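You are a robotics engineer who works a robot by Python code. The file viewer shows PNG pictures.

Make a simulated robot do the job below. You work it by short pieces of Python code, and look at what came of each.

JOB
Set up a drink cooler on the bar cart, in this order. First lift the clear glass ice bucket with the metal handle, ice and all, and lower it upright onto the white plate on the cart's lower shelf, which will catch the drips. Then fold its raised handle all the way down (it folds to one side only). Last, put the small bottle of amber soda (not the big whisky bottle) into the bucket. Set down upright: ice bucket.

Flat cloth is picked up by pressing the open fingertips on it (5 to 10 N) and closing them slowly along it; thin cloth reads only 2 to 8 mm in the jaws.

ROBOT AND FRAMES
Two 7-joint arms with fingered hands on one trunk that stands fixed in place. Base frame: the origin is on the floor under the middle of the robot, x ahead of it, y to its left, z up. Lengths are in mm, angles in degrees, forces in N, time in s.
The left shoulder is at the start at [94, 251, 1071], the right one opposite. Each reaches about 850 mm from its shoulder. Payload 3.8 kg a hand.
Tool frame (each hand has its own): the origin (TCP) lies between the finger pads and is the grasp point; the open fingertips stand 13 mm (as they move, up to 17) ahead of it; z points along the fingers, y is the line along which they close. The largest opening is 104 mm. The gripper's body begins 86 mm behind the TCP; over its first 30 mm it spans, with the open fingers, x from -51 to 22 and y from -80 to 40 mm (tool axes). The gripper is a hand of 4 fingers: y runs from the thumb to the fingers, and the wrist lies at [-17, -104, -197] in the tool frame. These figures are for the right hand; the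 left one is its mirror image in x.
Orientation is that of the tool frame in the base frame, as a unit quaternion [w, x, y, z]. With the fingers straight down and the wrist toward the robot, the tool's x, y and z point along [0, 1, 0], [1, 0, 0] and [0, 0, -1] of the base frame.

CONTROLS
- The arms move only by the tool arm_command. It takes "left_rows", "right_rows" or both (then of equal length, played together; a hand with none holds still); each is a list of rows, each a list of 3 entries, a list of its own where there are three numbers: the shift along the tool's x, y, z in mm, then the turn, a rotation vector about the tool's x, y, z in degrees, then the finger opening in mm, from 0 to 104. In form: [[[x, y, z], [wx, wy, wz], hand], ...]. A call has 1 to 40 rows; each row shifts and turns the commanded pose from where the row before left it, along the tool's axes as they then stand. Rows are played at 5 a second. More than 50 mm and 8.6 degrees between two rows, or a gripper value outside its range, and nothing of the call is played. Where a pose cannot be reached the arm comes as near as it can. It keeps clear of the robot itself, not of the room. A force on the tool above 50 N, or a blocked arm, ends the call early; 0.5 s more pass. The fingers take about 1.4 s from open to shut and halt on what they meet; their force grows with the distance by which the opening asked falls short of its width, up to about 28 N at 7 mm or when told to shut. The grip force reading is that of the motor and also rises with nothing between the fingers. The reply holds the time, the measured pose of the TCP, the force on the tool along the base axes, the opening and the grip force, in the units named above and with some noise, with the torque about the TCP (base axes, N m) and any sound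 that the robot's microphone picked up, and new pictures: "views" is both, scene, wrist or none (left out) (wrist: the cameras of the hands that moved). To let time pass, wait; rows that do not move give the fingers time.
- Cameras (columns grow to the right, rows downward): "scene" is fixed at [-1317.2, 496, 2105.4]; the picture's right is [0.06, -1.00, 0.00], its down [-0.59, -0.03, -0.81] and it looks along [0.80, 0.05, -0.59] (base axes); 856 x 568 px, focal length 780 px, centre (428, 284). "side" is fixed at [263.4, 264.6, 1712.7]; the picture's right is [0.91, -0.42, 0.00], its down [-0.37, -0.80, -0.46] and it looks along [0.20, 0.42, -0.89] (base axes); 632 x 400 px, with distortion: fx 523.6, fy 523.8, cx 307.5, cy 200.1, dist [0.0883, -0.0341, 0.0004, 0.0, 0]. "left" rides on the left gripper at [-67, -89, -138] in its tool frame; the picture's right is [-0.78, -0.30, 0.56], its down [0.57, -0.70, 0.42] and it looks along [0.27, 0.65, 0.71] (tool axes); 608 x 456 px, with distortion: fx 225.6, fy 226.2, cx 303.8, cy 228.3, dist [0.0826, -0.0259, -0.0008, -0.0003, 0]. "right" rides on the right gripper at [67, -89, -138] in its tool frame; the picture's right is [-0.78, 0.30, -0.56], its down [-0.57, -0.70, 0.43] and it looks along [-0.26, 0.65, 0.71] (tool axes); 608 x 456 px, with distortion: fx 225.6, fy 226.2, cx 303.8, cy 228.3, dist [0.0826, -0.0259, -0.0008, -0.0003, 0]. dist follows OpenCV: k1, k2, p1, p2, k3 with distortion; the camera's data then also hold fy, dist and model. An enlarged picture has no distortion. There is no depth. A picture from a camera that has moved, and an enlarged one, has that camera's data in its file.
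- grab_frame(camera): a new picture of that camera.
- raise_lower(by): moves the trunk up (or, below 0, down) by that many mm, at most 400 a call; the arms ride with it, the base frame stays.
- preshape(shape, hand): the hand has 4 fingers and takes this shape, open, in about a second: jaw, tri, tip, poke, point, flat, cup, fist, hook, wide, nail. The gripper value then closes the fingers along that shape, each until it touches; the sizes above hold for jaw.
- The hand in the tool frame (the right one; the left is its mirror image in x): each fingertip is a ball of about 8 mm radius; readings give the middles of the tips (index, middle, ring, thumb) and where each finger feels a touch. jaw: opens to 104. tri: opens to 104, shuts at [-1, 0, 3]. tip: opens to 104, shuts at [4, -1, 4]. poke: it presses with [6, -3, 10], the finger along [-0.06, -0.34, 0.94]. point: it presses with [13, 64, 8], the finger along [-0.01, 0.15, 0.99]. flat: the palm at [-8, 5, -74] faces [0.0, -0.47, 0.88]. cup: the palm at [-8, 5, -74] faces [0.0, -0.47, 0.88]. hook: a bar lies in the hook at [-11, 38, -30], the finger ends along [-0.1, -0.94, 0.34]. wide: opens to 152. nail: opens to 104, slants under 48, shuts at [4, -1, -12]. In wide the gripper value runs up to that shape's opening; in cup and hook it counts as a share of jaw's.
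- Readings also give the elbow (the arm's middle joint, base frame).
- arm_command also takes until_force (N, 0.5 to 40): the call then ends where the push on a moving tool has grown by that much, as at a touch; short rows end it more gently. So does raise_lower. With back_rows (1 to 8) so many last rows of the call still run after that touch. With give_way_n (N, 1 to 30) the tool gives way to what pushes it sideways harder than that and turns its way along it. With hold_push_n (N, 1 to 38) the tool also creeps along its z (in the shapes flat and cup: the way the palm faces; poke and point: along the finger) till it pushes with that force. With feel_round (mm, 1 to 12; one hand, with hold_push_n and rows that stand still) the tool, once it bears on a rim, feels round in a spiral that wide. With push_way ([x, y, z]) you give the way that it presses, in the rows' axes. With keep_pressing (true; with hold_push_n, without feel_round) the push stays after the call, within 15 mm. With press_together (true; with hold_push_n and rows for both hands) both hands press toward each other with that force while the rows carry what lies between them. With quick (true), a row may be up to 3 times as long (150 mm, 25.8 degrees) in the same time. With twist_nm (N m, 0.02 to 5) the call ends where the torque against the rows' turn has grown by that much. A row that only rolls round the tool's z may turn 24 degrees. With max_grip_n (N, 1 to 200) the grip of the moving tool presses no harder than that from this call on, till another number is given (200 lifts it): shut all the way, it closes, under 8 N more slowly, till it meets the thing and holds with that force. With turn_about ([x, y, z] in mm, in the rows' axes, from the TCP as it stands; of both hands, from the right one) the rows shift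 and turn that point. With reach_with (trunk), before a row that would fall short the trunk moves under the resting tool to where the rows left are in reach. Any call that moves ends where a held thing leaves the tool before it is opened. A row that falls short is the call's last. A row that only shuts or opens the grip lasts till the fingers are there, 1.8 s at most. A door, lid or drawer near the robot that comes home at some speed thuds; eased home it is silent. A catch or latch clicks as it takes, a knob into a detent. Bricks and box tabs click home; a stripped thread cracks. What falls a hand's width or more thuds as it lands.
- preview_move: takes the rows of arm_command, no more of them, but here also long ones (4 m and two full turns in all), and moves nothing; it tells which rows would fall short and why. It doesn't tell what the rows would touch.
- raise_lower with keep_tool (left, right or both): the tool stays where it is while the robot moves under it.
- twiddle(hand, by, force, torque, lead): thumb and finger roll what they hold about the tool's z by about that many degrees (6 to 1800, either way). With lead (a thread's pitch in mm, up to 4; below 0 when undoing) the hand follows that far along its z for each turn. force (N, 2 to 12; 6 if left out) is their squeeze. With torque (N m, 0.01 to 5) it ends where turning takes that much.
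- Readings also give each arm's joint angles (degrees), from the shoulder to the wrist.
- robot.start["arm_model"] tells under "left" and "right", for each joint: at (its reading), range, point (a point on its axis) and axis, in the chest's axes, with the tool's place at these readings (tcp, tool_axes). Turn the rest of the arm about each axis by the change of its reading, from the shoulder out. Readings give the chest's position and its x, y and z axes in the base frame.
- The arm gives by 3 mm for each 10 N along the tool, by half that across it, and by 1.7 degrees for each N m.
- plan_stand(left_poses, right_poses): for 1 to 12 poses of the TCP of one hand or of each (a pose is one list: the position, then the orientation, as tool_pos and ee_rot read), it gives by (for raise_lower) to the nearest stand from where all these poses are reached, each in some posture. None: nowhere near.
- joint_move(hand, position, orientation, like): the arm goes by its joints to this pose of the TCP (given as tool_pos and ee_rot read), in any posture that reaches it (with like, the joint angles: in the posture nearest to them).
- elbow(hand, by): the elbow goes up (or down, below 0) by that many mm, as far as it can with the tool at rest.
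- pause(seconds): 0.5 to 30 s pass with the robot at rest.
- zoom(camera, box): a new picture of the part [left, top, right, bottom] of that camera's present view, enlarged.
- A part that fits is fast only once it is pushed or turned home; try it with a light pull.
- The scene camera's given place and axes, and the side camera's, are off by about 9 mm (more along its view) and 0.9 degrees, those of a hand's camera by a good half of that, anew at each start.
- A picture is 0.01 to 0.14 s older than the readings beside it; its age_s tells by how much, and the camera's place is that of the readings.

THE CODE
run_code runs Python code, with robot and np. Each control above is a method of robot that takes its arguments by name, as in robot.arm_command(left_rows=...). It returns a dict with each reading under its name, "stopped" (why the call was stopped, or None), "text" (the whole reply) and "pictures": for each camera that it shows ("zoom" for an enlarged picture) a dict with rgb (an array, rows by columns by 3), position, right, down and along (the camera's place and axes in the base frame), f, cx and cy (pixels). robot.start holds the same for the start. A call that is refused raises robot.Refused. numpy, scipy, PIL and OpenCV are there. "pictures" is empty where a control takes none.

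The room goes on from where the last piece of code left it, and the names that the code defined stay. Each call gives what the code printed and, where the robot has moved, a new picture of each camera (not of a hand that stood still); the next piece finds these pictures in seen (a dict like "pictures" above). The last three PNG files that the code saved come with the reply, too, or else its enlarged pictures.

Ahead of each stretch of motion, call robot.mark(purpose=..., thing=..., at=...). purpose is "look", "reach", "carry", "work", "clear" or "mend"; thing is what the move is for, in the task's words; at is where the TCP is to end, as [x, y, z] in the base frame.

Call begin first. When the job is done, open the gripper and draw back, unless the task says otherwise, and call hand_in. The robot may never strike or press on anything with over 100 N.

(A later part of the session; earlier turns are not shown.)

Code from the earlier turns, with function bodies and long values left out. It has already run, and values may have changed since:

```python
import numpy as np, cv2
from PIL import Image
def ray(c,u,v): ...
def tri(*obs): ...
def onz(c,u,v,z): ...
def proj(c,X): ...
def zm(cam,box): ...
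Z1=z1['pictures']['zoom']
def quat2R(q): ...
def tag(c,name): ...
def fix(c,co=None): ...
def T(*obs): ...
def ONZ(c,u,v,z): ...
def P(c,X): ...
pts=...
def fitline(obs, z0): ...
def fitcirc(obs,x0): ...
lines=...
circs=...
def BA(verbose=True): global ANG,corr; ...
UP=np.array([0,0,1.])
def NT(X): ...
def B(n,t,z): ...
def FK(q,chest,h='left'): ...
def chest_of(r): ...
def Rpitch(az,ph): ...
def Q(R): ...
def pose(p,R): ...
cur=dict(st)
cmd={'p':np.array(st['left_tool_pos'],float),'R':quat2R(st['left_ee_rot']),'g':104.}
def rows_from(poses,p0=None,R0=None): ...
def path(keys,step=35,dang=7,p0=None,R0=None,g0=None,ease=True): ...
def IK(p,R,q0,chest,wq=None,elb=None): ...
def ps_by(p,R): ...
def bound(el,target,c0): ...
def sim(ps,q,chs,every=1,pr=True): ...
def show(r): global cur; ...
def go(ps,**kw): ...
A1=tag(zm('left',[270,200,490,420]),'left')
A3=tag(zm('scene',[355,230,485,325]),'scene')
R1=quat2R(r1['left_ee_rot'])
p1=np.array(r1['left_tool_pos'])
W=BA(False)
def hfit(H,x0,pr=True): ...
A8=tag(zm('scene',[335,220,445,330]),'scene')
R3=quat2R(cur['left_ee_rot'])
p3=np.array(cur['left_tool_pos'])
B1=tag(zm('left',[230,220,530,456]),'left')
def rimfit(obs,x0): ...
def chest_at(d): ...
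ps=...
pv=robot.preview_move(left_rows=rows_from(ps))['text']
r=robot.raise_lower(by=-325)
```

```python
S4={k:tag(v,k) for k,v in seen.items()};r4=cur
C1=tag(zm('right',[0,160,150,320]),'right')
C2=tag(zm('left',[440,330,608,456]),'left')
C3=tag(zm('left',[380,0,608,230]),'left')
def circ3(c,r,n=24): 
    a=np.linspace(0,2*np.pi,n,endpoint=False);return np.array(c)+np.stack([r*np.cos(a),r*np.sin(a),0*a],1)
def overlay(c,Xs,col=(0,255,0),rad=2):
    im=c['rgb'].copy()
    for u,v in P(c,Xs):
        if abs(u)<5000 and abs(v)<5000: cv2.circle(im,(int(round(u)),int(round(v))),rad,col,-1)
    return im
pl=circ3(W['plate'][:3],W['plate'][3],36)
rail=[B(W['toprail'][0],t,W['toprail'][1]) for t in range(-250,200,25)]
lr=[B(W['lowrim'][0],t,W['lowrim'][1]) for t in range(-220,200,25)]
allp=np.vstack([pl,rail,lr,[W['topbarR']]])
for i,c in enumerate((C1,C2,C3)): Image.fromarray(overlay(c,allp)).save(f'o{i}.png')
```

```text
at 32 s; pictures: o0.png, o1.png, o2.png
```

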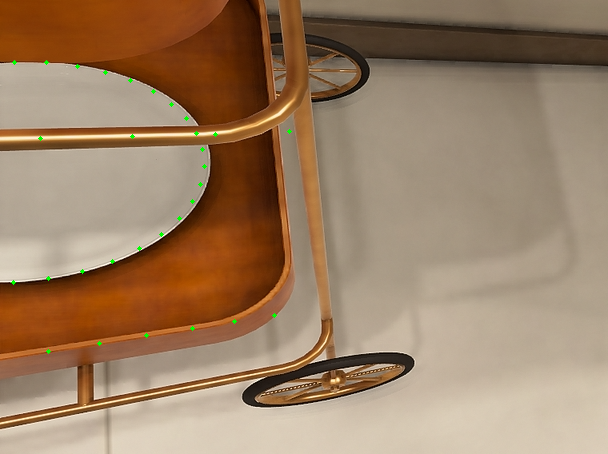

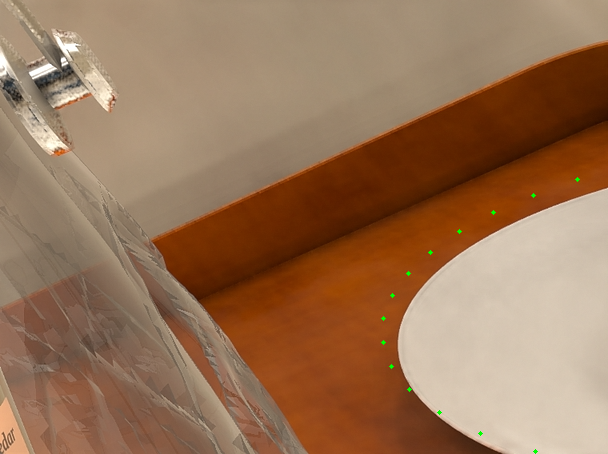

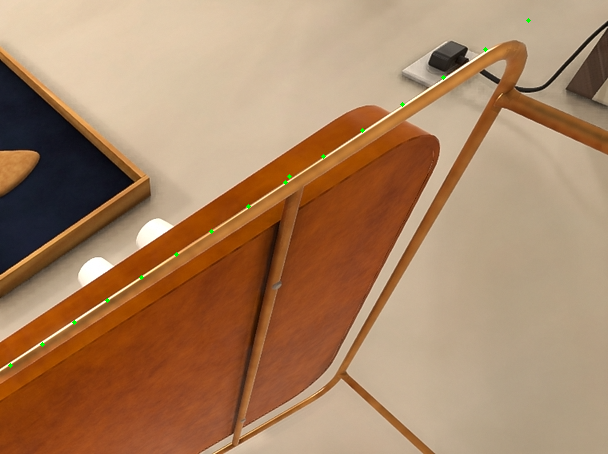

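```python
circs['plate']+=[(C1,20,62),(C1,110,72),(C1,175,99),(C1,210,165),(C1,180,224),(C1,110,264),(C1,20,282),(C2,604,189),(C2,520,221),(C2,440,273),(C2,399,345),(C2,420,398),(C2,500,449)]
lines['toprail']+=[(C1,3,140),(C1,190,135),(C3,3,376),(C3,150,277),(C3,460,72)]
lines['lowrim']+=[(C1,3,356),(C1,220,317)]
lines['lowrail']+=[(C1,3,422),(C1,260,377)]
pts['topbarR'].append((C3,296,182));pts['lowbarR'].append((C1,86,406));pts['hub'].append((C1,335,386))
W=BA(True)
print(NT(W['plate'][:3]),NT(W['topbarR']))
print('reeds',[NT(T((S4['left'],u,v),(Z1,391,377))[0]) for u,v in ((425,450),)])
```

```text
scene [-7.07 -0.33 -5.02  1.01  0.37 -0.54]
side [ 3.75 -2.52 11.67  0.02  0.14 -0.06]
left [-0.71  6.68 -6.04 -0.02 -0.23  0.17]
right [-8.38 -1.87 -4.2   0.31  0.01  0.32]
ang 44.713547815127484
k0  [[-0.1, 2.7], [-0.0, 0.1]]
k1  [[-1.1, -1.1]]
k2  [[-0.3, -1.2], [-0.2, 0.0]]
k3  [[-0.9, 1.1]]
k4  [[-1.2, -1.1]]
k5  [[3.9, -0.1]]
k6  [[3.8, 3.0]]
k7  [[0.6, -1.4], [1.0, 1.1]]
k8  [[0.1, -0.4], [-0.1, 0.3]]
k9  [[-0.4, 0.9], [-1.0, -1.0]]
k10  [[-3.7, 1.8], [-0.8, 2.0]]
soda [389.5 756.9 853.9] [[0.0, 0.2], [-0.0, 0.3], [-0.4, -0.2]]
whisky [435.3 890.  953. ] [[0.0, -0.3], [0.1, -1.0], [1.2, 0.7]]
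pivL [483.9 768.2 811.8] [[0.0, 0.8], [-0.3, 0.3], [-0.3, -0.1], [0.4, -0.6]]
pivR [585.9 700.5 810.1] [[0.0, -1.4], [-0.5, 0.2], [0.3, 0.3]]
topbarR [488.7 338.2 666.4] [[0.5, 0.5], [0.2, -0.8], [0.2, -0.4]]
lowbarR [487.1 339.4 240.1] [[0.3, 0.1], [-0.1, 0.7], [2.3, -0.2], [-1.5, -0.3]]
lowbarL [290.  538.9 240.8] [[1.6, 0.4], [0.3, 1.5], [0.7, -1.4]]
hub [603.1 239.9  70.6] [[1.1, 0.2], [-4.9, -0.1], [0.4, 2.4], [-0.7, -0.7]]
cornerTop [1341.5  168.2  910.4] [[1.1, 0.4], [-1.2, 2.1], [-5.0, -1.3]]
cornerFloor [1389.9  150.3   -0. ] [[0.3, -2.6], [2.7, 1.2]]
cabFloor [ 975.4 -252.2   -0. ] [[0.1, 4.8], [-3.4, -1.9]]
toprail [584.9 666.7] [1.3, -0.3, 0.6, -1.5, 0.0, -0.3, -2.0, -0.6, 1.2, 0.4, 0.1, 0.1, 0.5, -0.5, 0.3, -0.0]
toprim [620.7 718.2] [-1.1, 2.6, -1.1, 0.4, -0.7, 0.7, 1.1, 0.0, -0.3, -0.4, -0.3]
topbot [618.3 673.3] [0.2, 1.4, -1.9, -0.3, 1.7, -0.3, -0.4, -0.3, -0.1]
lowrail [584.  239.8] [0.3, 0.1, 1.2, 0.4, 0.3, -0.8, 0.0, 0.6, -3.4]
lowrim [618.1 291.4] [0.4, -1.5, -2.5, -0.2, -1.1, -0.1, 0.6, 1.1, 5.9]
plate [613.5 487.1 280.2  99.4] [-0.1, 0.2, 0.4, 0.8, -0.2, 0.7, -0.4, -1.3, -0.4, -3.7, 2.1, 0.0, -0.0, -0.5, -0.9, 0.7, -0.1, -0.1, -1.3, -0.4, -0.2, 2.2, 0.3, 0.7, 0.4, 0.3, 0.3, -0.1, -0.8, 0.2, 0.5, -0.3]
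rim [534.2 732.5 822.8  50.9] [2.5, -0.9, -2.0, -2.3, 0.0, -1.3, -2.2, 4.8, 3.2, -1.0, -0.2, -0.1, 1.4, 0.4, -0.6, 2.8, 1.6, -26.2, 0.5]
[778. -88. 280.] [ 585. -106.  666.]
reeds [array([822., 179., 305.])]
at 32 s; pictures: none, as the robot has not moved
```

```python
PC=np.array([613,487,0.])
def fdir(az): return np.array([np.cos(np.radians(az)),np.sin(np.radians(az)),0])
Rp=Rpitch(50,13)
tgt=PC+11.2*fdir(50)+[0,0,497]
ps=path([(B(600,30,543),Rpitch(39,13),0),(B(720,-62,531),Rpitch(46,13),0),(tgt,Rp,0)],step=20)
pv=robot.preview_move(left_rows=rows_from(ps))['text'];print(len(ps),pv)
q=sim(ps,np.array(cur['left_joint angles']),chest_of(cur),3)
for p,R,g in ps[::3]+[ps[-1]]: print('cam',NT(p+R@[-90,-100,-150]),end=' ')
if pv.startswith('every row'):
    robot.mark(purpose='carry',thing='ice bucket',at=(tgt-[0,0,22]).tolist())
    r=go(ps)
    D1=tag(zm('scene',[410,330,520,440]),'scene')
    D2=tag(zm('right',[0,150,130,290]),'right')
```

```text
21 every row is in reach
left fingertips at the last pose, as now bent (base frame): [[627.0, 490.0, 498.0], [614.0, 503.0, 497.0], [557.0, 465.0, 509.0], [620.0, 495.0, 496.0]]
0 [501. 131. 543.] [-43.  -2.  17. 115.  35.  69. -11.] 0.0 elb [105. 245. 710.] wr [291. 180. 485.] d 384
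3 [539.  92. 543.] [-36.  -3.  17. 118.  36.  60. -17.] 0.0 elb [116. 230. 674.] wr [328. 137. 485.] d 370
6 [581.  49. 543.] [-26.  -4.  17. 120.  37.  52. -24.] 0.0 elb [134. 204. 631.] wr [369.  90. 485.] d 364
9 [624.   8. 542.] [-15.  -6.  17. 118.  38.  44. -32.] 0.0 elb [159. 164. 588.] wr [411.  41. 485.] d 369
12 [673. -30. 538.] [ -2.  -7.  18. 113.  38.  40. -39.] 0.0 elb [195. 115. 552.] wr [458.  -7. 481.] d 391
15 [721. -62. 531.] [  9.  -8.  20. 105.  38.  38. -43.] 0.0 elb [237.  70. 529.] wr [506. -50. 473.] d 424
18 [771. -83. 508.] [ 20.  -5.  21.  92.  38.  42. -44.] 0.0 elb [290.  38. 519.] wr [556. -81. 450.] d 474
20 [789. -87. 497.] [ 24.  -4.  21.  86.  38.  44. -44.] 0.0 elb [310.  29. 518.] wr [573. -89. 439.] d 494
cam [321.  67. 479.] cam [360.  25. 479.] cam [403. -21. 479.] cam [449. -69. 479.] cam [ 501. -115.  474.] cam [ 554. -156.  467.] cam [ 610. -184.  444.] cam [ 629. -192.  433.] t 40.9 stopped None pos [620.7, 493.0, 498.0] [788. -89. 498.] az 49.7 pitch 12.9 err [ 0.5 -2.6  1. ]
 F [-0.2, 0.4, -9.2] M [0.1, -0.08, 0.0] open 0.2 grip 27.8 tips [[-7.2, -1.8, 1.4], [11.0, -2.7, 2.3], [30.0, -4.5, -66.0], [1.1, -3.7, 1.0]]
 q [19.9, 11.9, 2.5, 87.4, 64.3, 57.3, -58.0] elbow [352. 100. 526.] chest [183.4, 0.2, 848.0] [0.0, 756.0]
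  left joints allow a turn about the tool's z of : [260.0, -190.0]
at 42 s; pictures: scene, left, side, 168_zoom.png, 169_zoom.png
```

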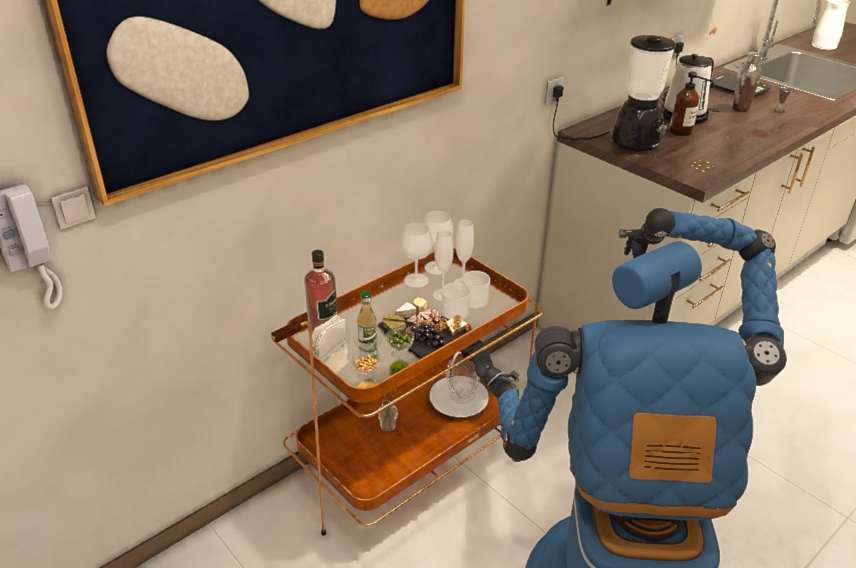

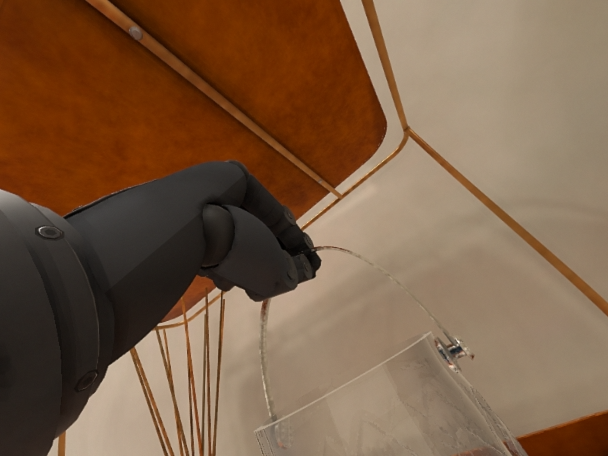

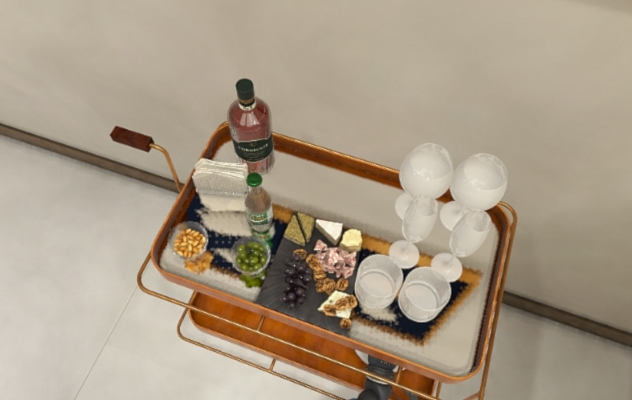

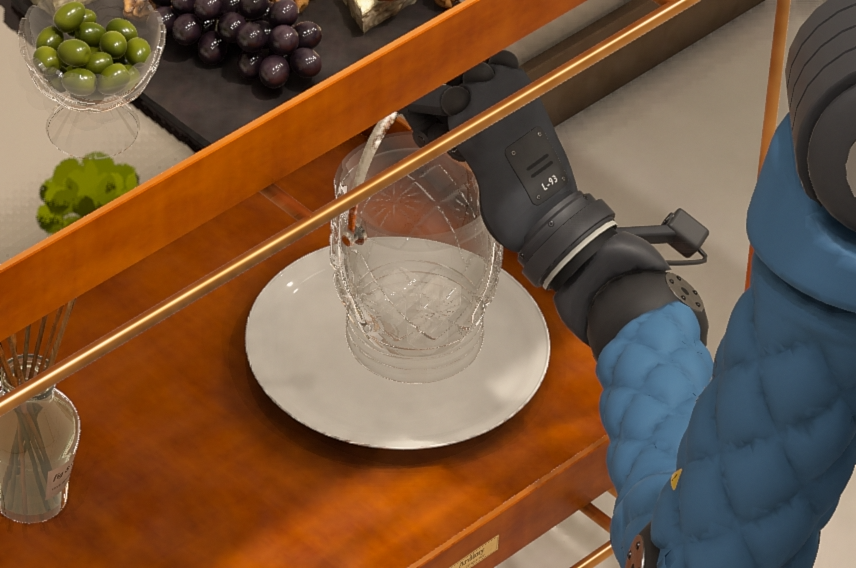

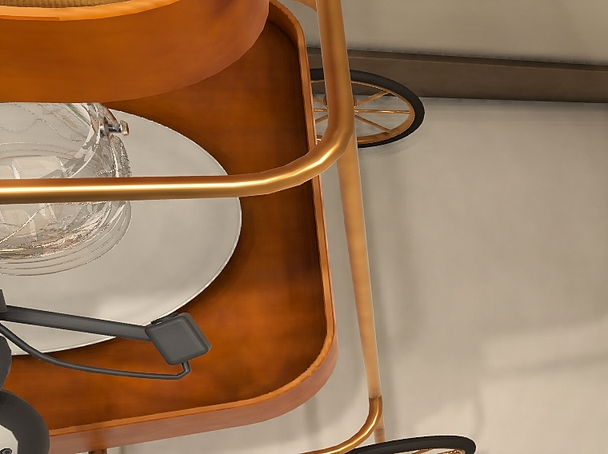

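```python
S5={k:tag(v,k) for k,v in seen.items()}
R5=quat2R(cur['left_ee_rot']);p5=np.array(cur['left_tool_pos'])
D3=tag(zm('left',[230,220,530,456]),'left')
top=p5+R5@[1,0,-11.4];print('top',top)
pl=circ3(W['plate'][:3],W['plate'][3],36)
bk=np.vstack([circ3(top-[0,0,212],44,24),circ3(top-[0,0,75],51,24)])
for i,c in enumerate((D1,D2,D3)):
    im=overlay(c,pl);c2=dict(c);c2['rgb']=im
    Image.fromarray(overlay(c2,bk,(255,0,0),1)).save(f'o{i}.png')
print(T((D2,127,128),(S5['left'],469,352)))
print('base front',[ONZ(D1,u,v,286) for u,v in ((347,335),(415,383),(483,335))],[ONZ(D2,u,v,286) for u,v in ((20,275),(100,255),(130,215))])
```

```text
top [612.75255518 485.1715034  500.5520113 ]
(array([655.7, 441.9, 407.8]), [1.4, 1.4])
base front [array([608.7, 520. , 286. ]), array([567.2, 474.8, 286. ]), array([614.8, 431.5, 286. ])] [array([576.8, 464.5, 286. ]), array([610.1, 447.2, 286. ]), array([642.7, 458.6, 286. ])]
at 46 s; pictures: o0.png, o1.png, o2.png
```

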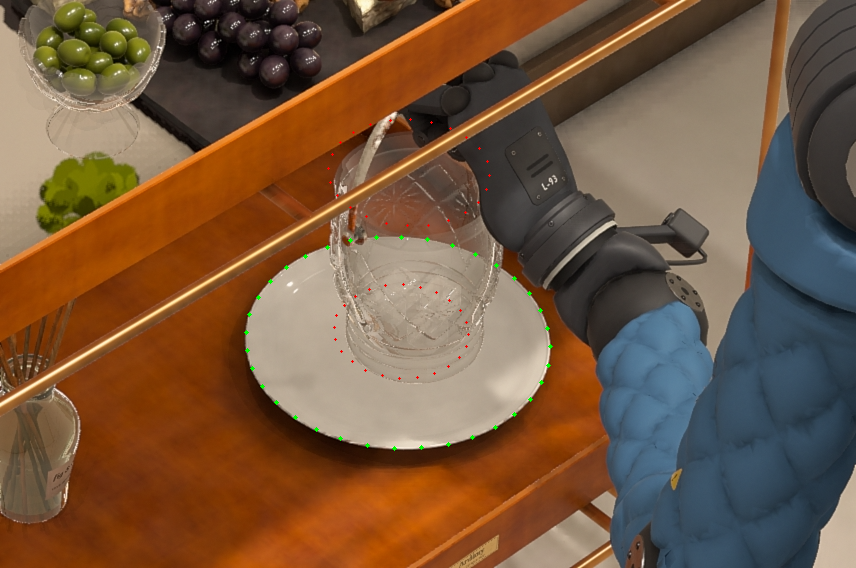

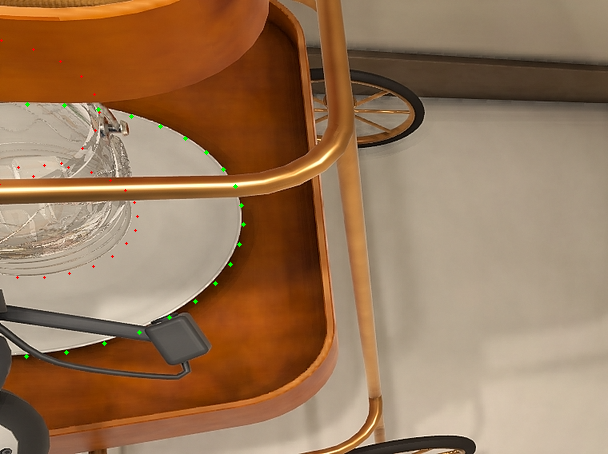

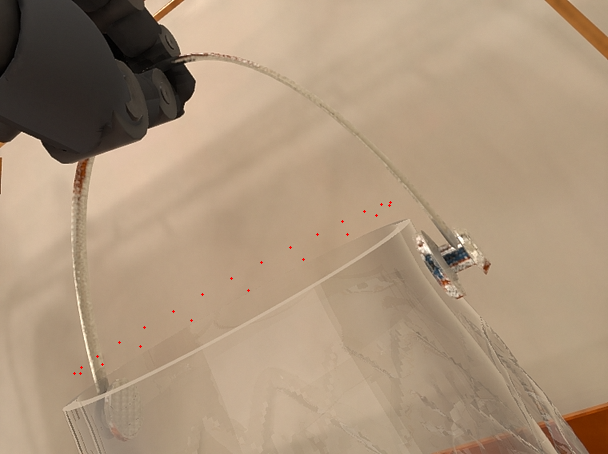

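```python
print(D3['position'],p5+R5@[-67,-89,-138],S5['left']['position'])
print(B1['position'],p3+R3@[-67,-89,-138])
print(R5.T@np.stack([D3['right'],D3['down'],D3['along']],1));print(R3.T@np.stack([B1['right'],B1['down'],B1['along']],1))
top3=p3+R3@[1,0,-11.4]
Image.fromarray(overlay(B1,circ3(top3-[0,0,75],51,24),(255,0,0),1)).save('o0.png')
D4=tag(zm('left',[230,220,530,456]),'left')
Image.fromarray(overlay(D4,circ3(top-[0,0,75],51,24),(255,0,0),1)).save('o1.png')
pr=T((D2,127,128),(D3,477,251));pl_=T((D1,348,240),(D3,122,410));print(pr,pl_)
```

```text
[571.2 331.5 440. ] [571.81791008 331.97304529 442.01016928] [571.2 331.4 440. ]
[508.1 568.1 853. ] [507.98642703 569.71971456 853.22783905]
[[-0.77696578  0.57119818  0.26480975]
 [-0.29641424 -0.70297059  0.64657304]
 [ 0.55536805  0.42396975  0.71543753]]
[[-0.77737378  0.57168138  0.26264401]
 [-0.29676648 -0.70124026  0.64815798]
 [ 0.5546856   0.42593981  0.71470612]]
(array([655.2, 441.2, 409.2]), [1.3, 1.3]) (array([569.6, 521.4, 407. ]), [2.3, 2.3])
at 50 s; pictures: o0.png, o1.png
```

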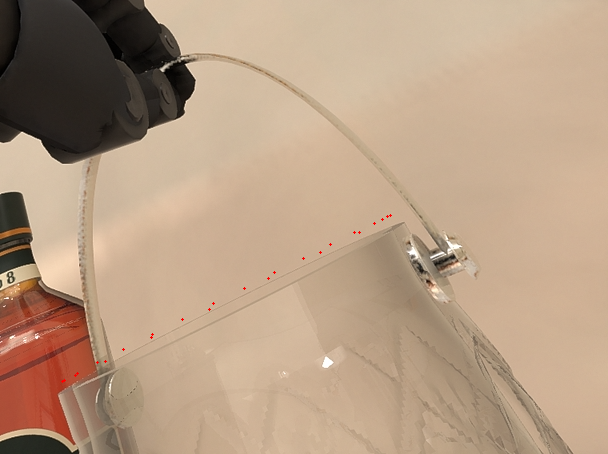

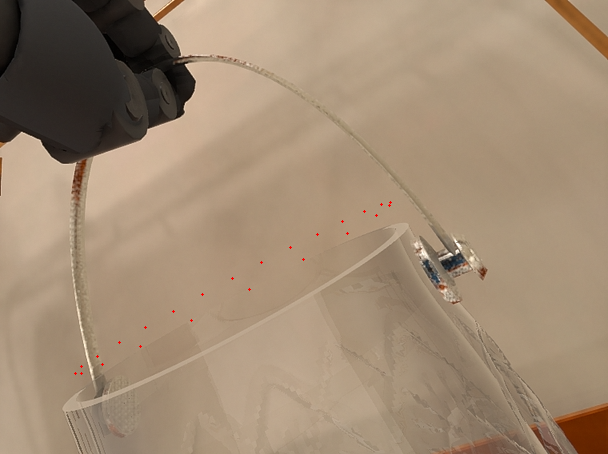

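```python
p=cmd['p']+[0.5,4,0]
robot.mark(purpose='carry',thing='ice bucket onto the white plate',at=(p-[0,0,18]).tolist())
ps=[(cmd['p']+[0.2,1.5,-1.5],Rp,0),(cmd['p']+[0.4,3,-4],Rp,0)]+[(p-[0,0,z],Rp,0) for z in np.arange(7,32,2.0)]
r=go(ps,until_force=5.5)
print(r['text'][:300])
```

```text
t 54.4 stopped None pos [622.7, 498.3, 467.6] [793. -87. 468.] az 49.5 pitch 13.2 err [ 2.  -1.3  1.6]
 F [0.3, -0.2, -0.1] M [-0.01, 0.01, -0.01] open 0.2 grip 20.1 tips [[-6.7, -1.7, 2.4], [10.8, 0.2, 1.5], [29.5, -4.2, -63.8], [1.8, 0.4, 0.7]]
 q [21.9, 13.1, 0.7, 79.5, 63.0, 60.9, -52.7] elbow [362.  96. 527.] chest [183.0, -0.2, 847.9] [0.0, 756.0]
  left joints allow a turn about the tool's z of : [270.0, -190.0]
time_s: 54.4
left_tool_pos: [622.7, 498.3, 467.6]
left_ee_rot: [0.215, 0.271, 0.735, 0.583]
left_contact_force: [0.3, -0.2, -0.1]
left_moment: [-0.01, 0.01, -0.01]
left_opening: 0.2
left_gripper_force: 20.1
left_shape: tri
left_fingertips: [[-6.7, -1.7, 2.4], [10.8, 0.2, 1.5], [29.5, -4.2, -63.8], [
at 54 s; pictures: scene, left, side
```

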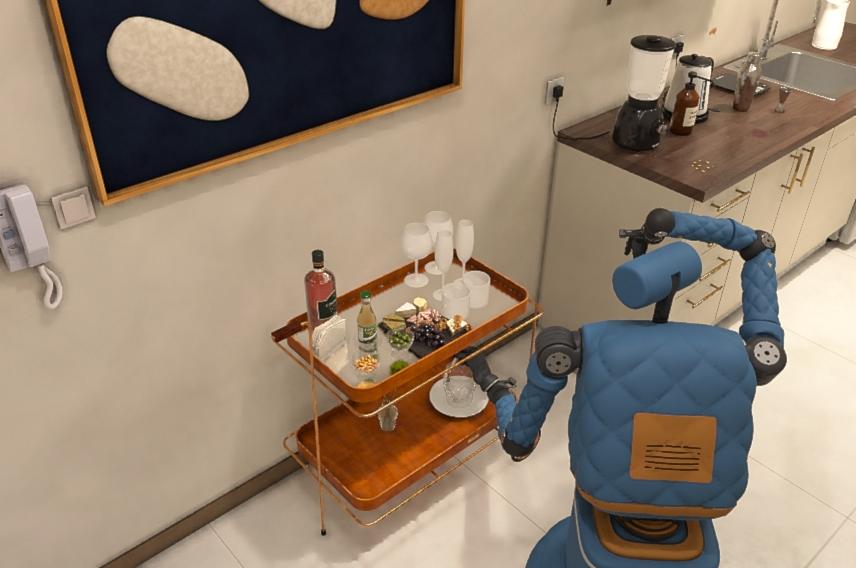

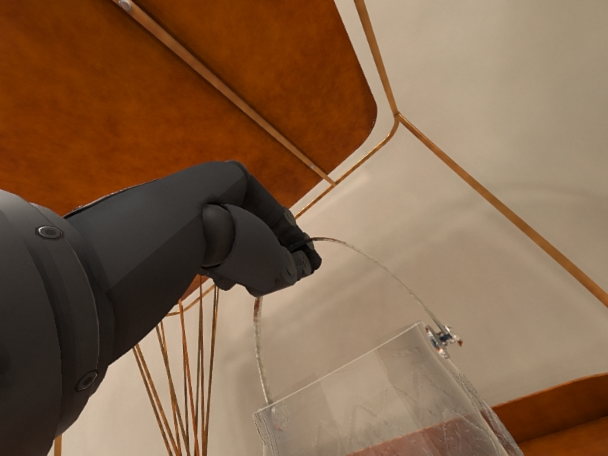

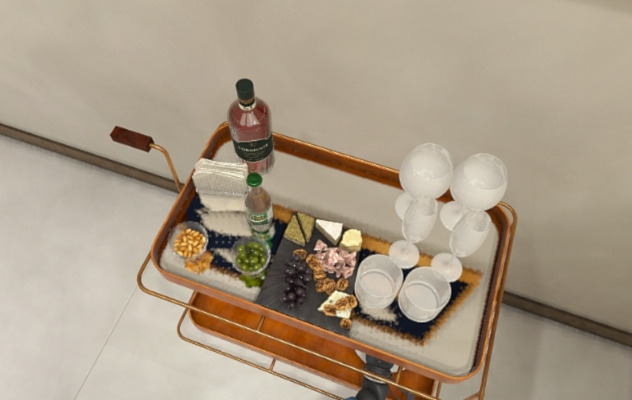

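```python
r6=cur;R6=quat2R(cur['left_ee_rot']);p6=np.array(cur['left_tool_pos'])
E1=tag(zm('scene',[420,340,505,425]),'scene')
E2=tag(zm('right',[0,160,90,260]),'right')
E3=tag(zm('left',[230,220,530,456]),'left')
print(E3['position'],p6+R6@[-67,-89,-138])
```

```text
[573.7 336.8 411.8] [573.27465442 337.1836144  412.34924883]
at 54 s; pictures: 175_zoom.png, 176_zoom.png, 177_zoom.png
```

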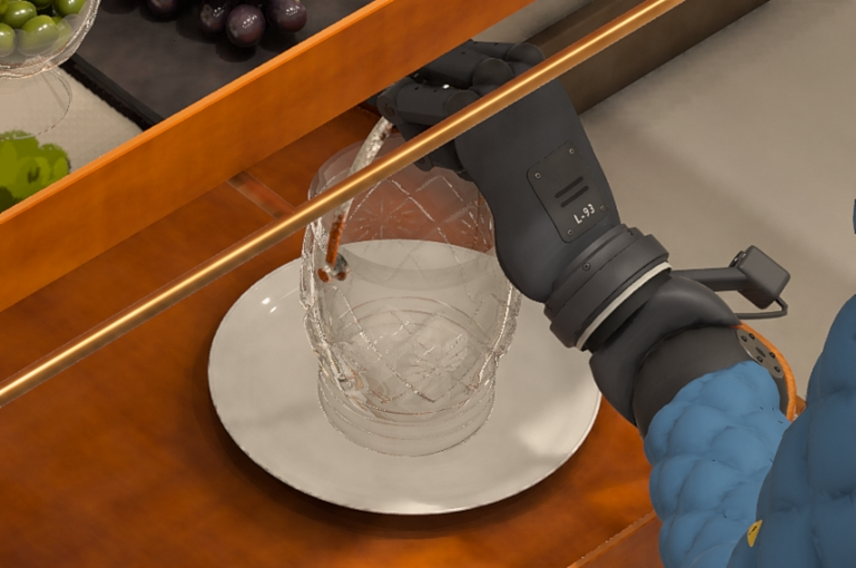

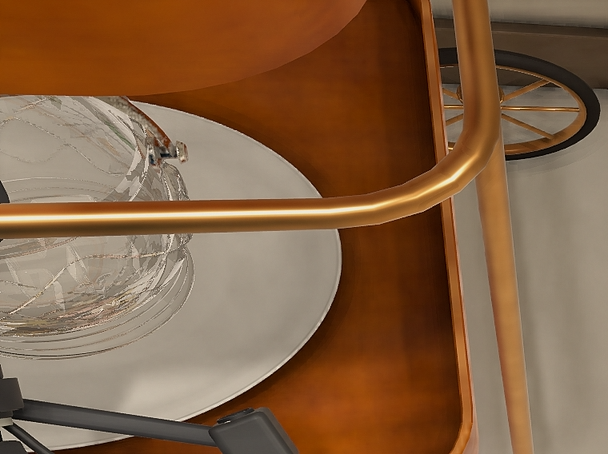

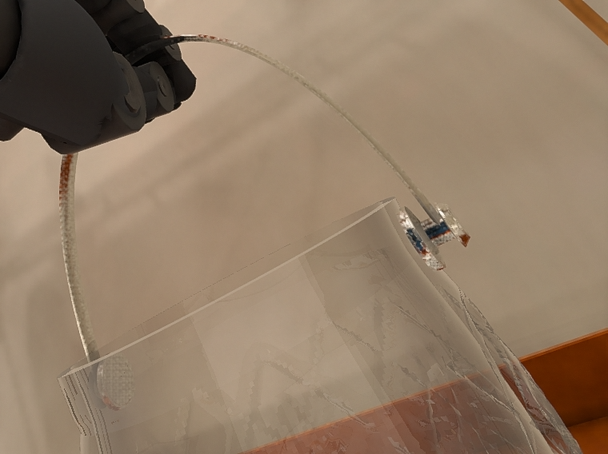

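```python
pr=T((E2,184,151),(E3,456,224));pl_=T((E1,324,274),(E3,117,383));print(pr,pl_)
a=pr[0]-pl_[0];mid6=(pl_[0]+pr[0])/2;az6=np.degrees(np.arctan2(a[1],a[0]))+90;print(mid6,az6,np.linalg.norm(a))
H6={'l':[(E3,88,345),(E3,71,260),(E3,68,170),(E3,155,46),(E3,195,38),(E3,250,50),(E3,320,95),(E3,400,176)],'c':[(E1,332,250),(E1,343,210),(E1,368,152),(E1,385,125)]}
hx6,HT6=hfit(H6,np.array([*mid6,az6,1,57.6,86,.9]))
print('top in tool',R6.T@(HT6-p6))
print(rimfit([(E3,394,199),(E3,300,254),(E3,200,309),(E3,120,350),(E3,59,378),(E3,200,292),(E3,300,238),(E1,308,195),(E1,330,158),(E1,345,270),(E1,410,285),(E1,470,272)],np.array([*(mid6+[0,0,11.5]),0.01,0.01])))
print('base',[ONZ(E1,u,v,268) for u,v in ((318,388),(406,455),(495,392))])
```

```text
(array([656. , 445.2, 387.7]), [1.4, 1.4]) (array([572.6, 529.3, 385. ]), [3.0, 3.0])
[614.3  487.25 386.35] 44.76055634523642 118.47219082974699
[613.  486.7 386.2  46.1  -4.7  57.9  88.1   0.9] top [608.  481.5 474. ] [ 1.3  0.1 -0.3 -0.3  0.2  0.3 -0.2 -0.3 -0.2 -0.7 -0.2  0.5 -1.3 -0.5
 -0.1  1.4  0.2]
top in tool [  0.26733255   1.18807496 -23.19170832]
(array([ 6.07762e+02,  4.87137e+02,  3.97129e+02, -5.20000e-02,
        9.00000e-03]), array([ 5.6, -0.6, -2. , -0.2,  3.1,  1.4, -0.4,  1. ,  0.9,  4.1,  2.6,
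        1.3, -2.2, -0. , -0.2]))
base [array([611.4, 530.8, 268. ]), array([566.5, 485.1, 268. ]), array([614.7, 441.2, 268. ])]
at 54 s; pictures: none, as the robot has not moved
```

```python
HC=np.array([613.5,487,386.]);fa=fdir(46.5)
def band(th,R=87.): return HC-R*np.sin(np.radians(th))*fa+R*np.cos(np.radians(th))*UP
off=np.array(cur['left_tool_pos'])-cmd['p'];print(off)
def foldpose(th,ph,rel=(0.5,1.0,-16)):
    R=Rpitch(49,ph);return (band(th)-R@np.array(rel)-off*[0.7,0.7,0.5],R,0)
ps=[foldpose(5,13.2,(0.5,1,-20))]+[foldpose(th,13+(th-5)*0.2) for th in (6,9,12,15,18,21,24)]
print([NT(p[0]).tolist() for p in ps],NT(cmd['p']))
robot.mark(purpose='work',thing="fold the ice bucket's handle down",at=foldpose(90,30)[0].tolist())
r=go(ps,until_force=2.5)
E1b=tag(zm('scene',[420,340,505,425]),'scene')
E2b=tag(zm('right',[0,160,90,260]),'right')
E3b=tag(zm('left',[230,220,530,456]),'left')
```

```text
[ 2.00077877 -1.27969776  1.6       ]
[[790.0, -86.0, 466.0], [784.0, -86.0, 467.0], [780.0, -87.0, 466.0], [775.0, -87.0, 465.0], [771.0, -87.0, 464.0], [766.0, -87.0, 463.0], [762.0, -87.0, 461.0], [758.0, -87.0, 459.0]] [792. -85. 466.]
t 55.7 stopped stopped in row 4 (left hand): the force on the tool changed by as much as was asked; the commanded pose now lies on the row's line, as far along as the tool got pos [617.4, 492.4, 468.4] [785. -87. 468.] az 48.7 pitch 13.4 err [0. 0. 0.]
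 F [-0.9, 1.2, -2.6] M [0.04, -0.06, 0.02] open 0.2 grip 28.3 tips [[-6.7, -1.7, 2.4], [10.8, 0.2, 1.5], [29.9, -4.6, -63.7], [0.7, -0.5, 0.3]]
 q [20.6, 12.8, 0.5, 81.5, 62.9, 60.3, -53.2] elbow [356.  99. 523.] chest [183.2, 0.0, 847.9] [0.0, 756.0]
  left_touch : [None, None, None, [-1.5, -2.3, -20.8]]
  left joints allow a turn about the tool's z of : [270.0, -190.0]
  stopped in row 4 (left hand) : the force on the tool changed by as much as was asked; the commanded pose now lies on the row's line, as far along as the tool got
at 57 s; pictures: scene, left, side, 179_zoom.png, 180_zoom.png, 181_zoom.png
```

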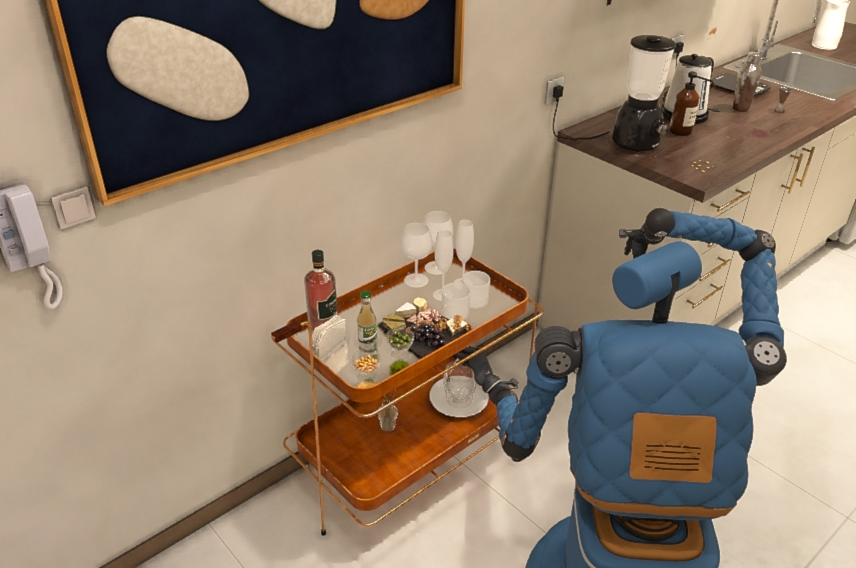

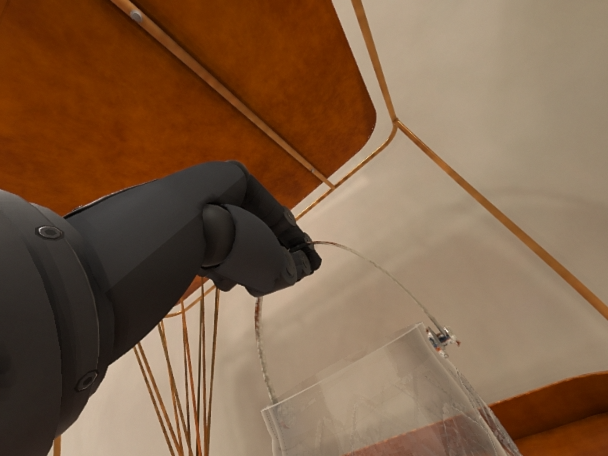

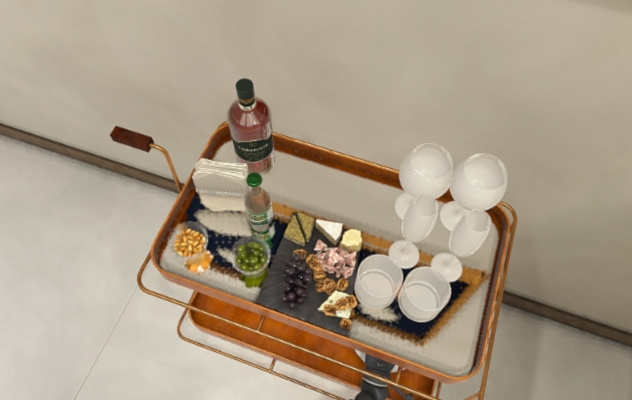

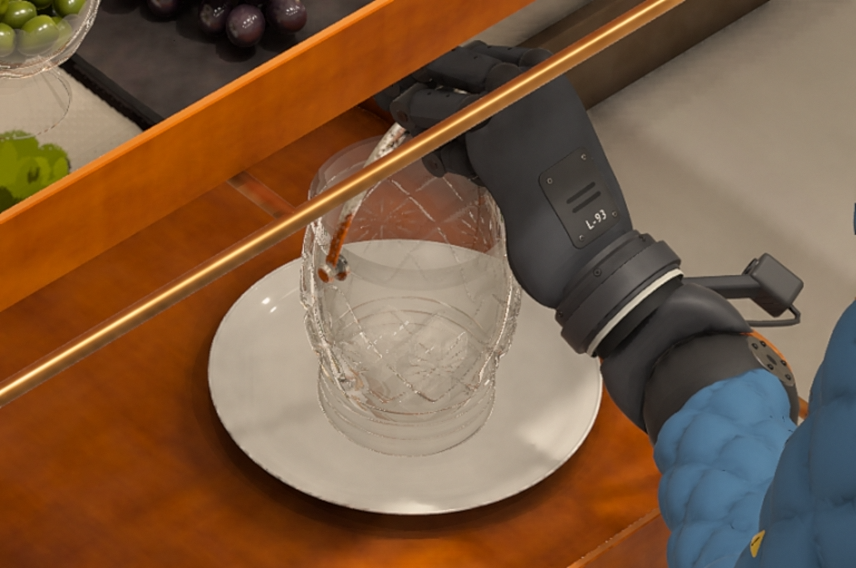

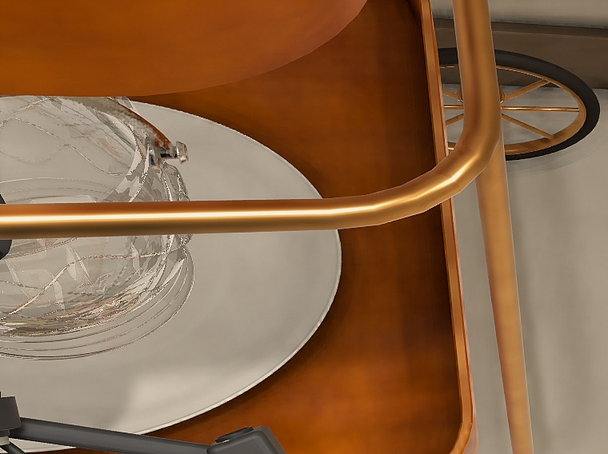

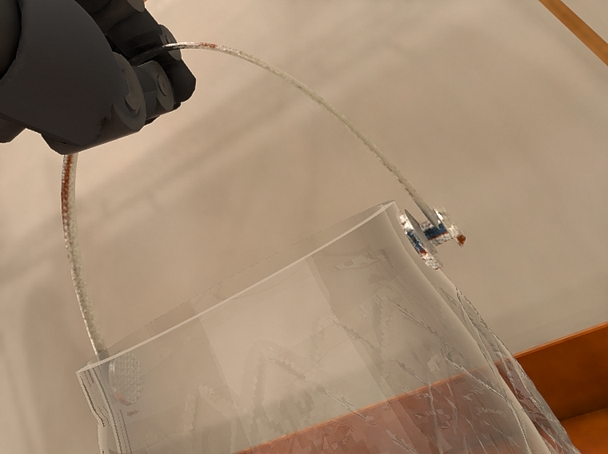

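```python
def in_tool_plane(c,u,v,p,R,x):
    o,d=ray(fix(c),u,v);o=R.T@(o-p);d=R.T@d;return (o+d*(x-o[0])/d[0]).round(1)
A8old=dict(A8)  # not the same zoom; use the first-grasp hand view and the pre-grasp scene view
print('open 45: middle PIP',in_tool_plane(A3,321,98,p1,R1,20),'DIP',in_tool_plane(A3,281,107,p1,R1,19),'tip',in_tool_plane(A3,277,121,p1,R1,11),'MCP',in_tool_plane(A3,418,137,p1,R1,11))
print('open 45: index DIP',in_tool_plane(A1,143,30,p1,R1,-19),'thumb IP',in_tool_plane(A1,182,213,p1,R1,-8),'thumb MCP',in_tool_plane(A1,131,195,p1,R1,-10))
print('shut: index DIP',in_tool_plane(B1,168,44,p3,R3,-16),'thumb IP',in_tool_plane(B1,163,94,p3,R3,-8),'thumb MCP',in_tool_plane(B1,130,100,p3,R3,-10))
R7=quat2R(cur['left_ee_rot']);p7=np.array(cur['left_tool_pos'])
H7={'l':[(E3b,98,345),(E3b,74,260),(E3b,69,170),(E3b,150,52),(E3b,190,45),(E3b,250,59),(E3b,320,101),(E3b,400,180)],'c':[(E1b,334,250),(E1b,348,213),(E1b,378,155),(E1b,397,132)]}
hx7,HT7=hfit(H7,np.array([*HC,46,-8,57.6,86,.9]))
print('top in tool',R7.T@(HT7-p7))
```

```text
open 45: middle PIP [ 20.   53.7 -35.3] DIP [19.  44.3 -8.4] tip [11.  31.2  3.5] MCP [ 11.   37.1 -81.4]
open 45: index DIP [-19.   34.6 -11.7] thumb IP [ -8.  -38.5 -13.9] thumb MCP [-10.  -41.1 -43.3]
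shut: index DIP [-16.    5.4 -12.7] thumb IP [ -8.  -13.3 -15.1] thumb MCP [-10.  -26.9 -42.3]
[611.9 487.4 385.9  46.7  -9.6  57.9  89.6   0.9] top [601.7 476.6 474.2] [ 0.7  0.5 -0.  -0.  -0.  -0.2 -0.2 -0.3 -0.1 -0.4  0.5  0.1 -1.6  0.4
 -0.1  0.7  0.2]
top in tool [  1.34020205   0.49343861 -23.00444713]
at 57 s; pictures: none, as the robot has not moved
```

```python
HC=np.array([613,487,386.5]);fa=fdir(46.5)
def ballpose(th,ph,g=20,R=88.):
    a=np.radians(th);b=band(th,R)
    e=np.interp(th,[10,25,40,200],[8,23,40,200]);e=np.radians(e);d=np.interp(th,[10,40],[14,12.5])
    ball=b+d*(np.cos(e)*fa+np.sin(e)*UP)
    Rr=Rpitch(47.5,ph);return (ball-Rr@np.array([1,18,4.3]),Rr,g)
k0=ballpose(10,13.5)
ps=[(cmd['p']+(k0[0]-cmd['p'])*0.15,cmd['R'],14),(cmd['p']+(k0[0]-cmd['p'])*0.5,cmd['R'],20),k0]+[ballpose(th,13.5+(th-10)*0.12) for th in (15,21,27,33,39,45,51,56,60)]
print([NT(p[0]).tolist() for p in ps],NT(cmd['p']))
pv=robot.preview_move(left_rows=rows_from(ps+[ballpose(th,22) for th in (70,80,90,100,110)]))['text'];print(pv)
if pv.startswith('every row'):
    robot.mark(purpose='work',thing="fold the ice bucket's handle down",at=ballpose(90,22)[0].tolist())
    r=go(ps)
    E1c=tag(zm('scene',[420,340,505,425]),'scene')
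    E2c=tag(zm('right',[0,160,90,260]),'right')
    E3c=tag(zm('left',[230,190,530,426]),'left')
```

```text
[[782.0, -88.0, 467.0], [777.0, -88.0, 464.0], [768.0, -89.0, 459.0], [760.0, -90.0, 458.0], [750.0, -90.0, 457.0], [741.0, -90.0, 454.0], [732.0, -90.0, 451.0], [723.0, -91.0, 447.0], [715.0, -91.0, 442.0], [708.0, -91.0, 436.0], [702.0, -91.0, 430.0], [698.0, -91.0, 426.0]] [785. -87. 468.]
every row is in reach
left fingertips at the last pose, as now bent (base frame): [[553.0, 410.0, 354.0], [540.0, 422.0, 355.0], [483.0, 388.0, 375.0], [546.0, 414.0, 355.0]]
t 62.4 stopped None pos [558.2, 427.3, 428.2] [697. -92. 428.] az 47.6 pitch 19.6 err [-0.6 -0.9  2.4]
 F [-0.1, 0.0, -0.3] M [0.02, 0.0, 0.02] open 21.5 grip 0.0 tips [[-8.3, 18.8, 4.2], [10.9, 18.5, 3.4], [30.1, -7.1, -54.1], [-0.1, -19.2, 1.7]]
 q [10.9, 11.8, -8.8, 88.5, 68.6, 67.3, -57.7] elbow [314. 130. 528.] chest [181.8, 0.6, 849.0] [0.0, 756.0]
  left joints allow a turn about the tool's z of : [70.0, -90.0]
at 62 s; pictures: scene, left, side, 185_zoom.png, 186_zoom.png, 187_zoom.png
```

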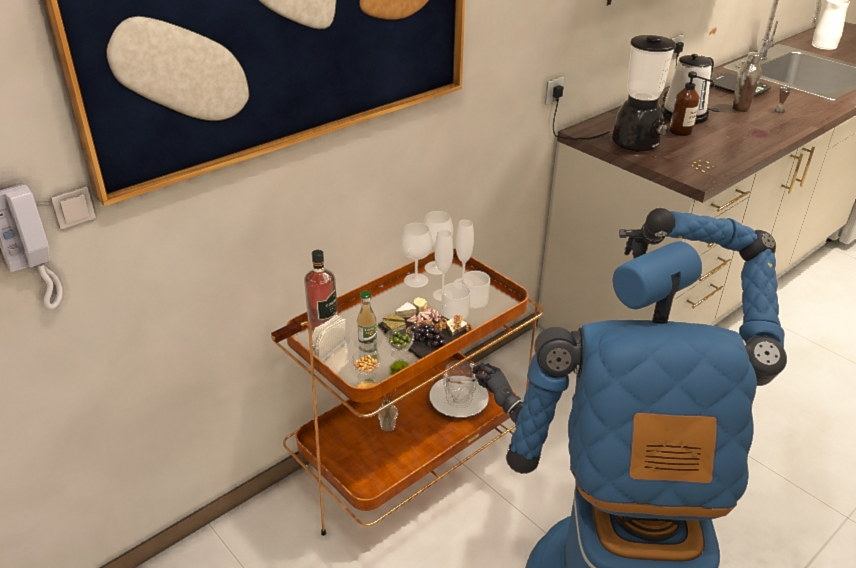

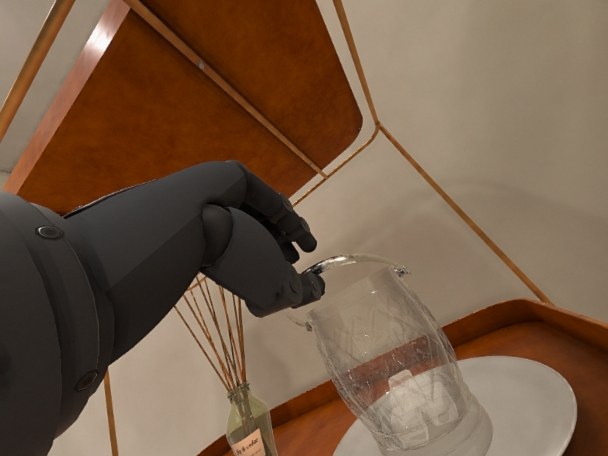

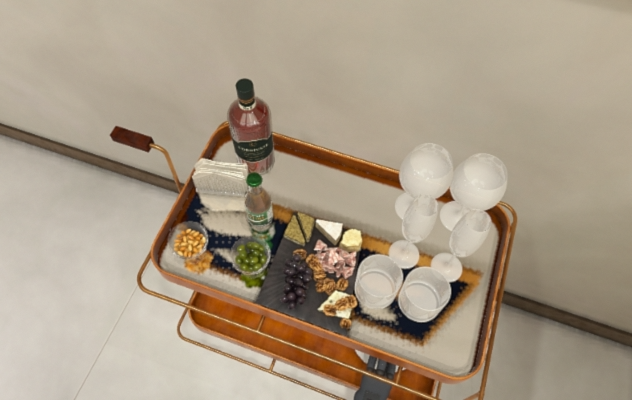

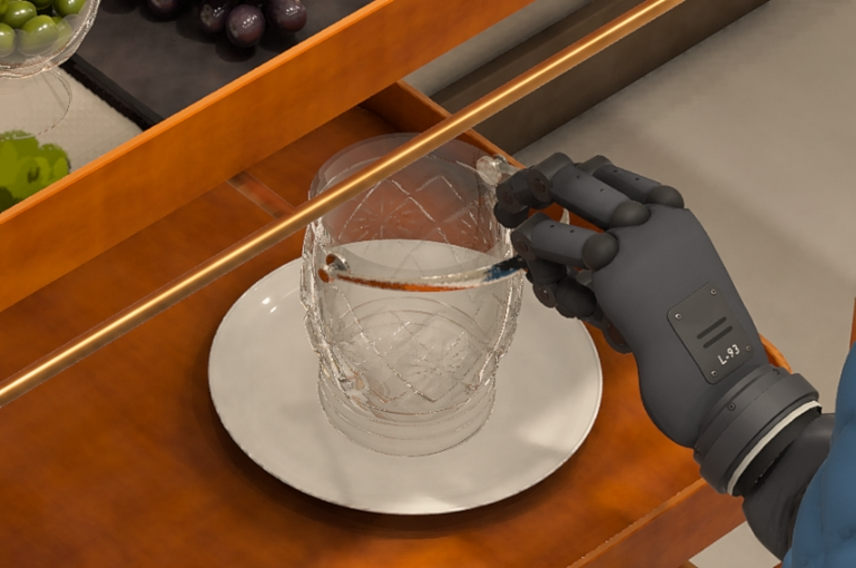

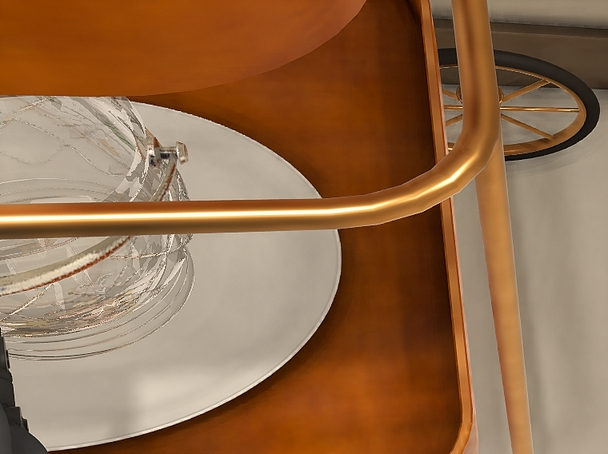

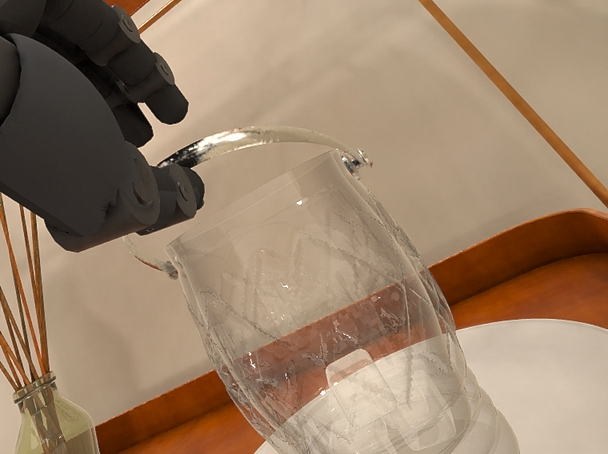

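```python
R8=quat2R(cur['left_ee_rot']);p8=np.array(cur['left_tool_pos'])
pr=T((E2c,184,152),(E3c,367,156),(E1c,499,166));pl_=T((E1c,324,274),(E3c,171,272));print(pr,pl_)
a=pr[0]-pl_[0];mid8=(pl_[0]+pr[0])/2;az8=np.degrees(np.arctan2(a[1],a[0]))+90;print(mid8,az8,np.linalg.norm(a))
H8={'l':[(E3c,185,158),(E3c,230,140),(E3c,280,134),(E3c,325,140),(E3c,150,263),(E3c,129,240)],'c':[(E1c,360,281),(E1c,420,285),(E1c,480,277),(E1c,515,265)],'r':[(E2c,168,180),(E2c,110,247),(E2c,50,274),(E2c,5,285)]}
hx8,HT8=hfit(H8,np.array([*mid8,az8,-68,57.6,86,.9]))
print('top in tool',R8.T@(HT8-p8))
E4=tag(zm('left',[330,340,490,456]),'left')
```

```text
(array([653.9, 444.5, 386.4]), [0.8, 1.8, 1.3]) (array([567. , 529. , 386.7]), [0.4, 0.4])
[610.45 486.75 386.55] 45.80222219903636 121.21035434318306
[610.4 486.6 386.3  47.1 -68.7  57.6  88.2   1. ] top [554.4 426.4 418.3] [-0.1  0.4  0.4  0.6  0.2 -1.3 -0.9 -0.7 -0.4 -0.1  0.9 -0.1  0.   0.3
 -0.  -0.1 -0.3  1.3 -0. ]
top in tool [  2.23013424 -10.36830933   0.32436698]
at 62 s; pictures: 189_zoom.png
```

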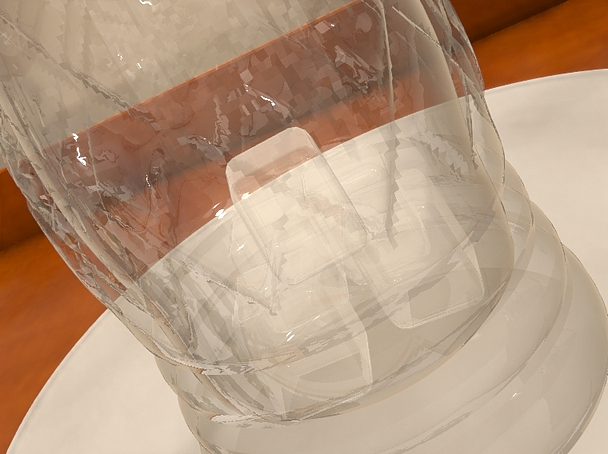

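```python
HC=np.array([610.5,486.7,386.4]);fa=fdir(46.7)
off=np.array(cur['left_tool_pos'])-cmd['p'];print(off)
def thumbpose(th,ph,rel):
    Rr=Rpitch(47.5,ph);return (band(th,88)-Rr@np.array(rel)-off,Rr,20)
def bp(th,ph):
    p,R,g=ballpose(th,ph);return (p-off,R,g)
ps=[thumbpose(72,19.5,(1.5,-10.5,0)),thumbpose(76,19.5,(1,-10,0)),thumbpose(80,19.5,(1,-9.5,1)),thumbpose(84,19.5,(1,-8,2)),thumbpose(87,19.5,(1,-5,3.5)),thumbpose(88,19.5,(1,0,6))]+[bp(th,20+(th-90)*0.2) for th in (88,91,94,97,100,103,106)]
print([NT(p[0]).tolist() for p in ps],NT(cmd['p']))
robot.mark(purpose='work',thing="fold the ice bucket's handle down",at=ps[-5][0].tolist())
r=go(ps,until_force=2.5)
E1d=tag(zm('scene',[420,340,505,425]),'scene')
E2d=tag(zm('right',[0,160,90,260]),'right')
E3d=tag(zm('left',[230,170,530,406]),'left')
```

```text
[-0.58212022 -0.85865047  2.4068598 ]
[[697.0, -90.0, 421.0], [695.0, -90.0, 415.0], [693.0, -90.0, 409.0], [690.0, -90.0, 401.0], [688.0, -90.0, 394.0], [683.0, -90.0, 389.0], [679.0, -90.0, 384.0], [679.0, -90.0, 380.0], [678.0, -90.0, 375.0], [678.0, -91.0, 370.0], [678.0, -91.0, 366.0], [678.0, -91.0, 361.0], [678.0, -91.0, 357.0]] [698. -91. 426.]
t 65.8 stopped None pos [543.7, 414.6, 360.6] [678. -90. 361.] az 47.4 pitch 23.5 err [-0.3 -0.1  3.7]
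 F [0.5, -0.7, 0.3] M [0.04, 0.04, 0.0] open 21.5 grip 0.1 tips [[-8.3, 18.8, 4.2], [10.9, 18.5, 3.4], [30.1, -7.1, -54.1], [-0.1, -19.2, 1.7]]
 q [14.1, 11.2, -13.9, 74.7, 69.7, 72.8, -50.0] elbow [319. 112. 527.] chest [181.7, 0.5, 849.2] [0.0, 756.0]
  left joints allow a turn about the tool's z of : [80.0, -100.0]
at 66 s; pictures: scene, left, side, 191_zoom.png, 192_zoom.png, 193_zoom.png
```

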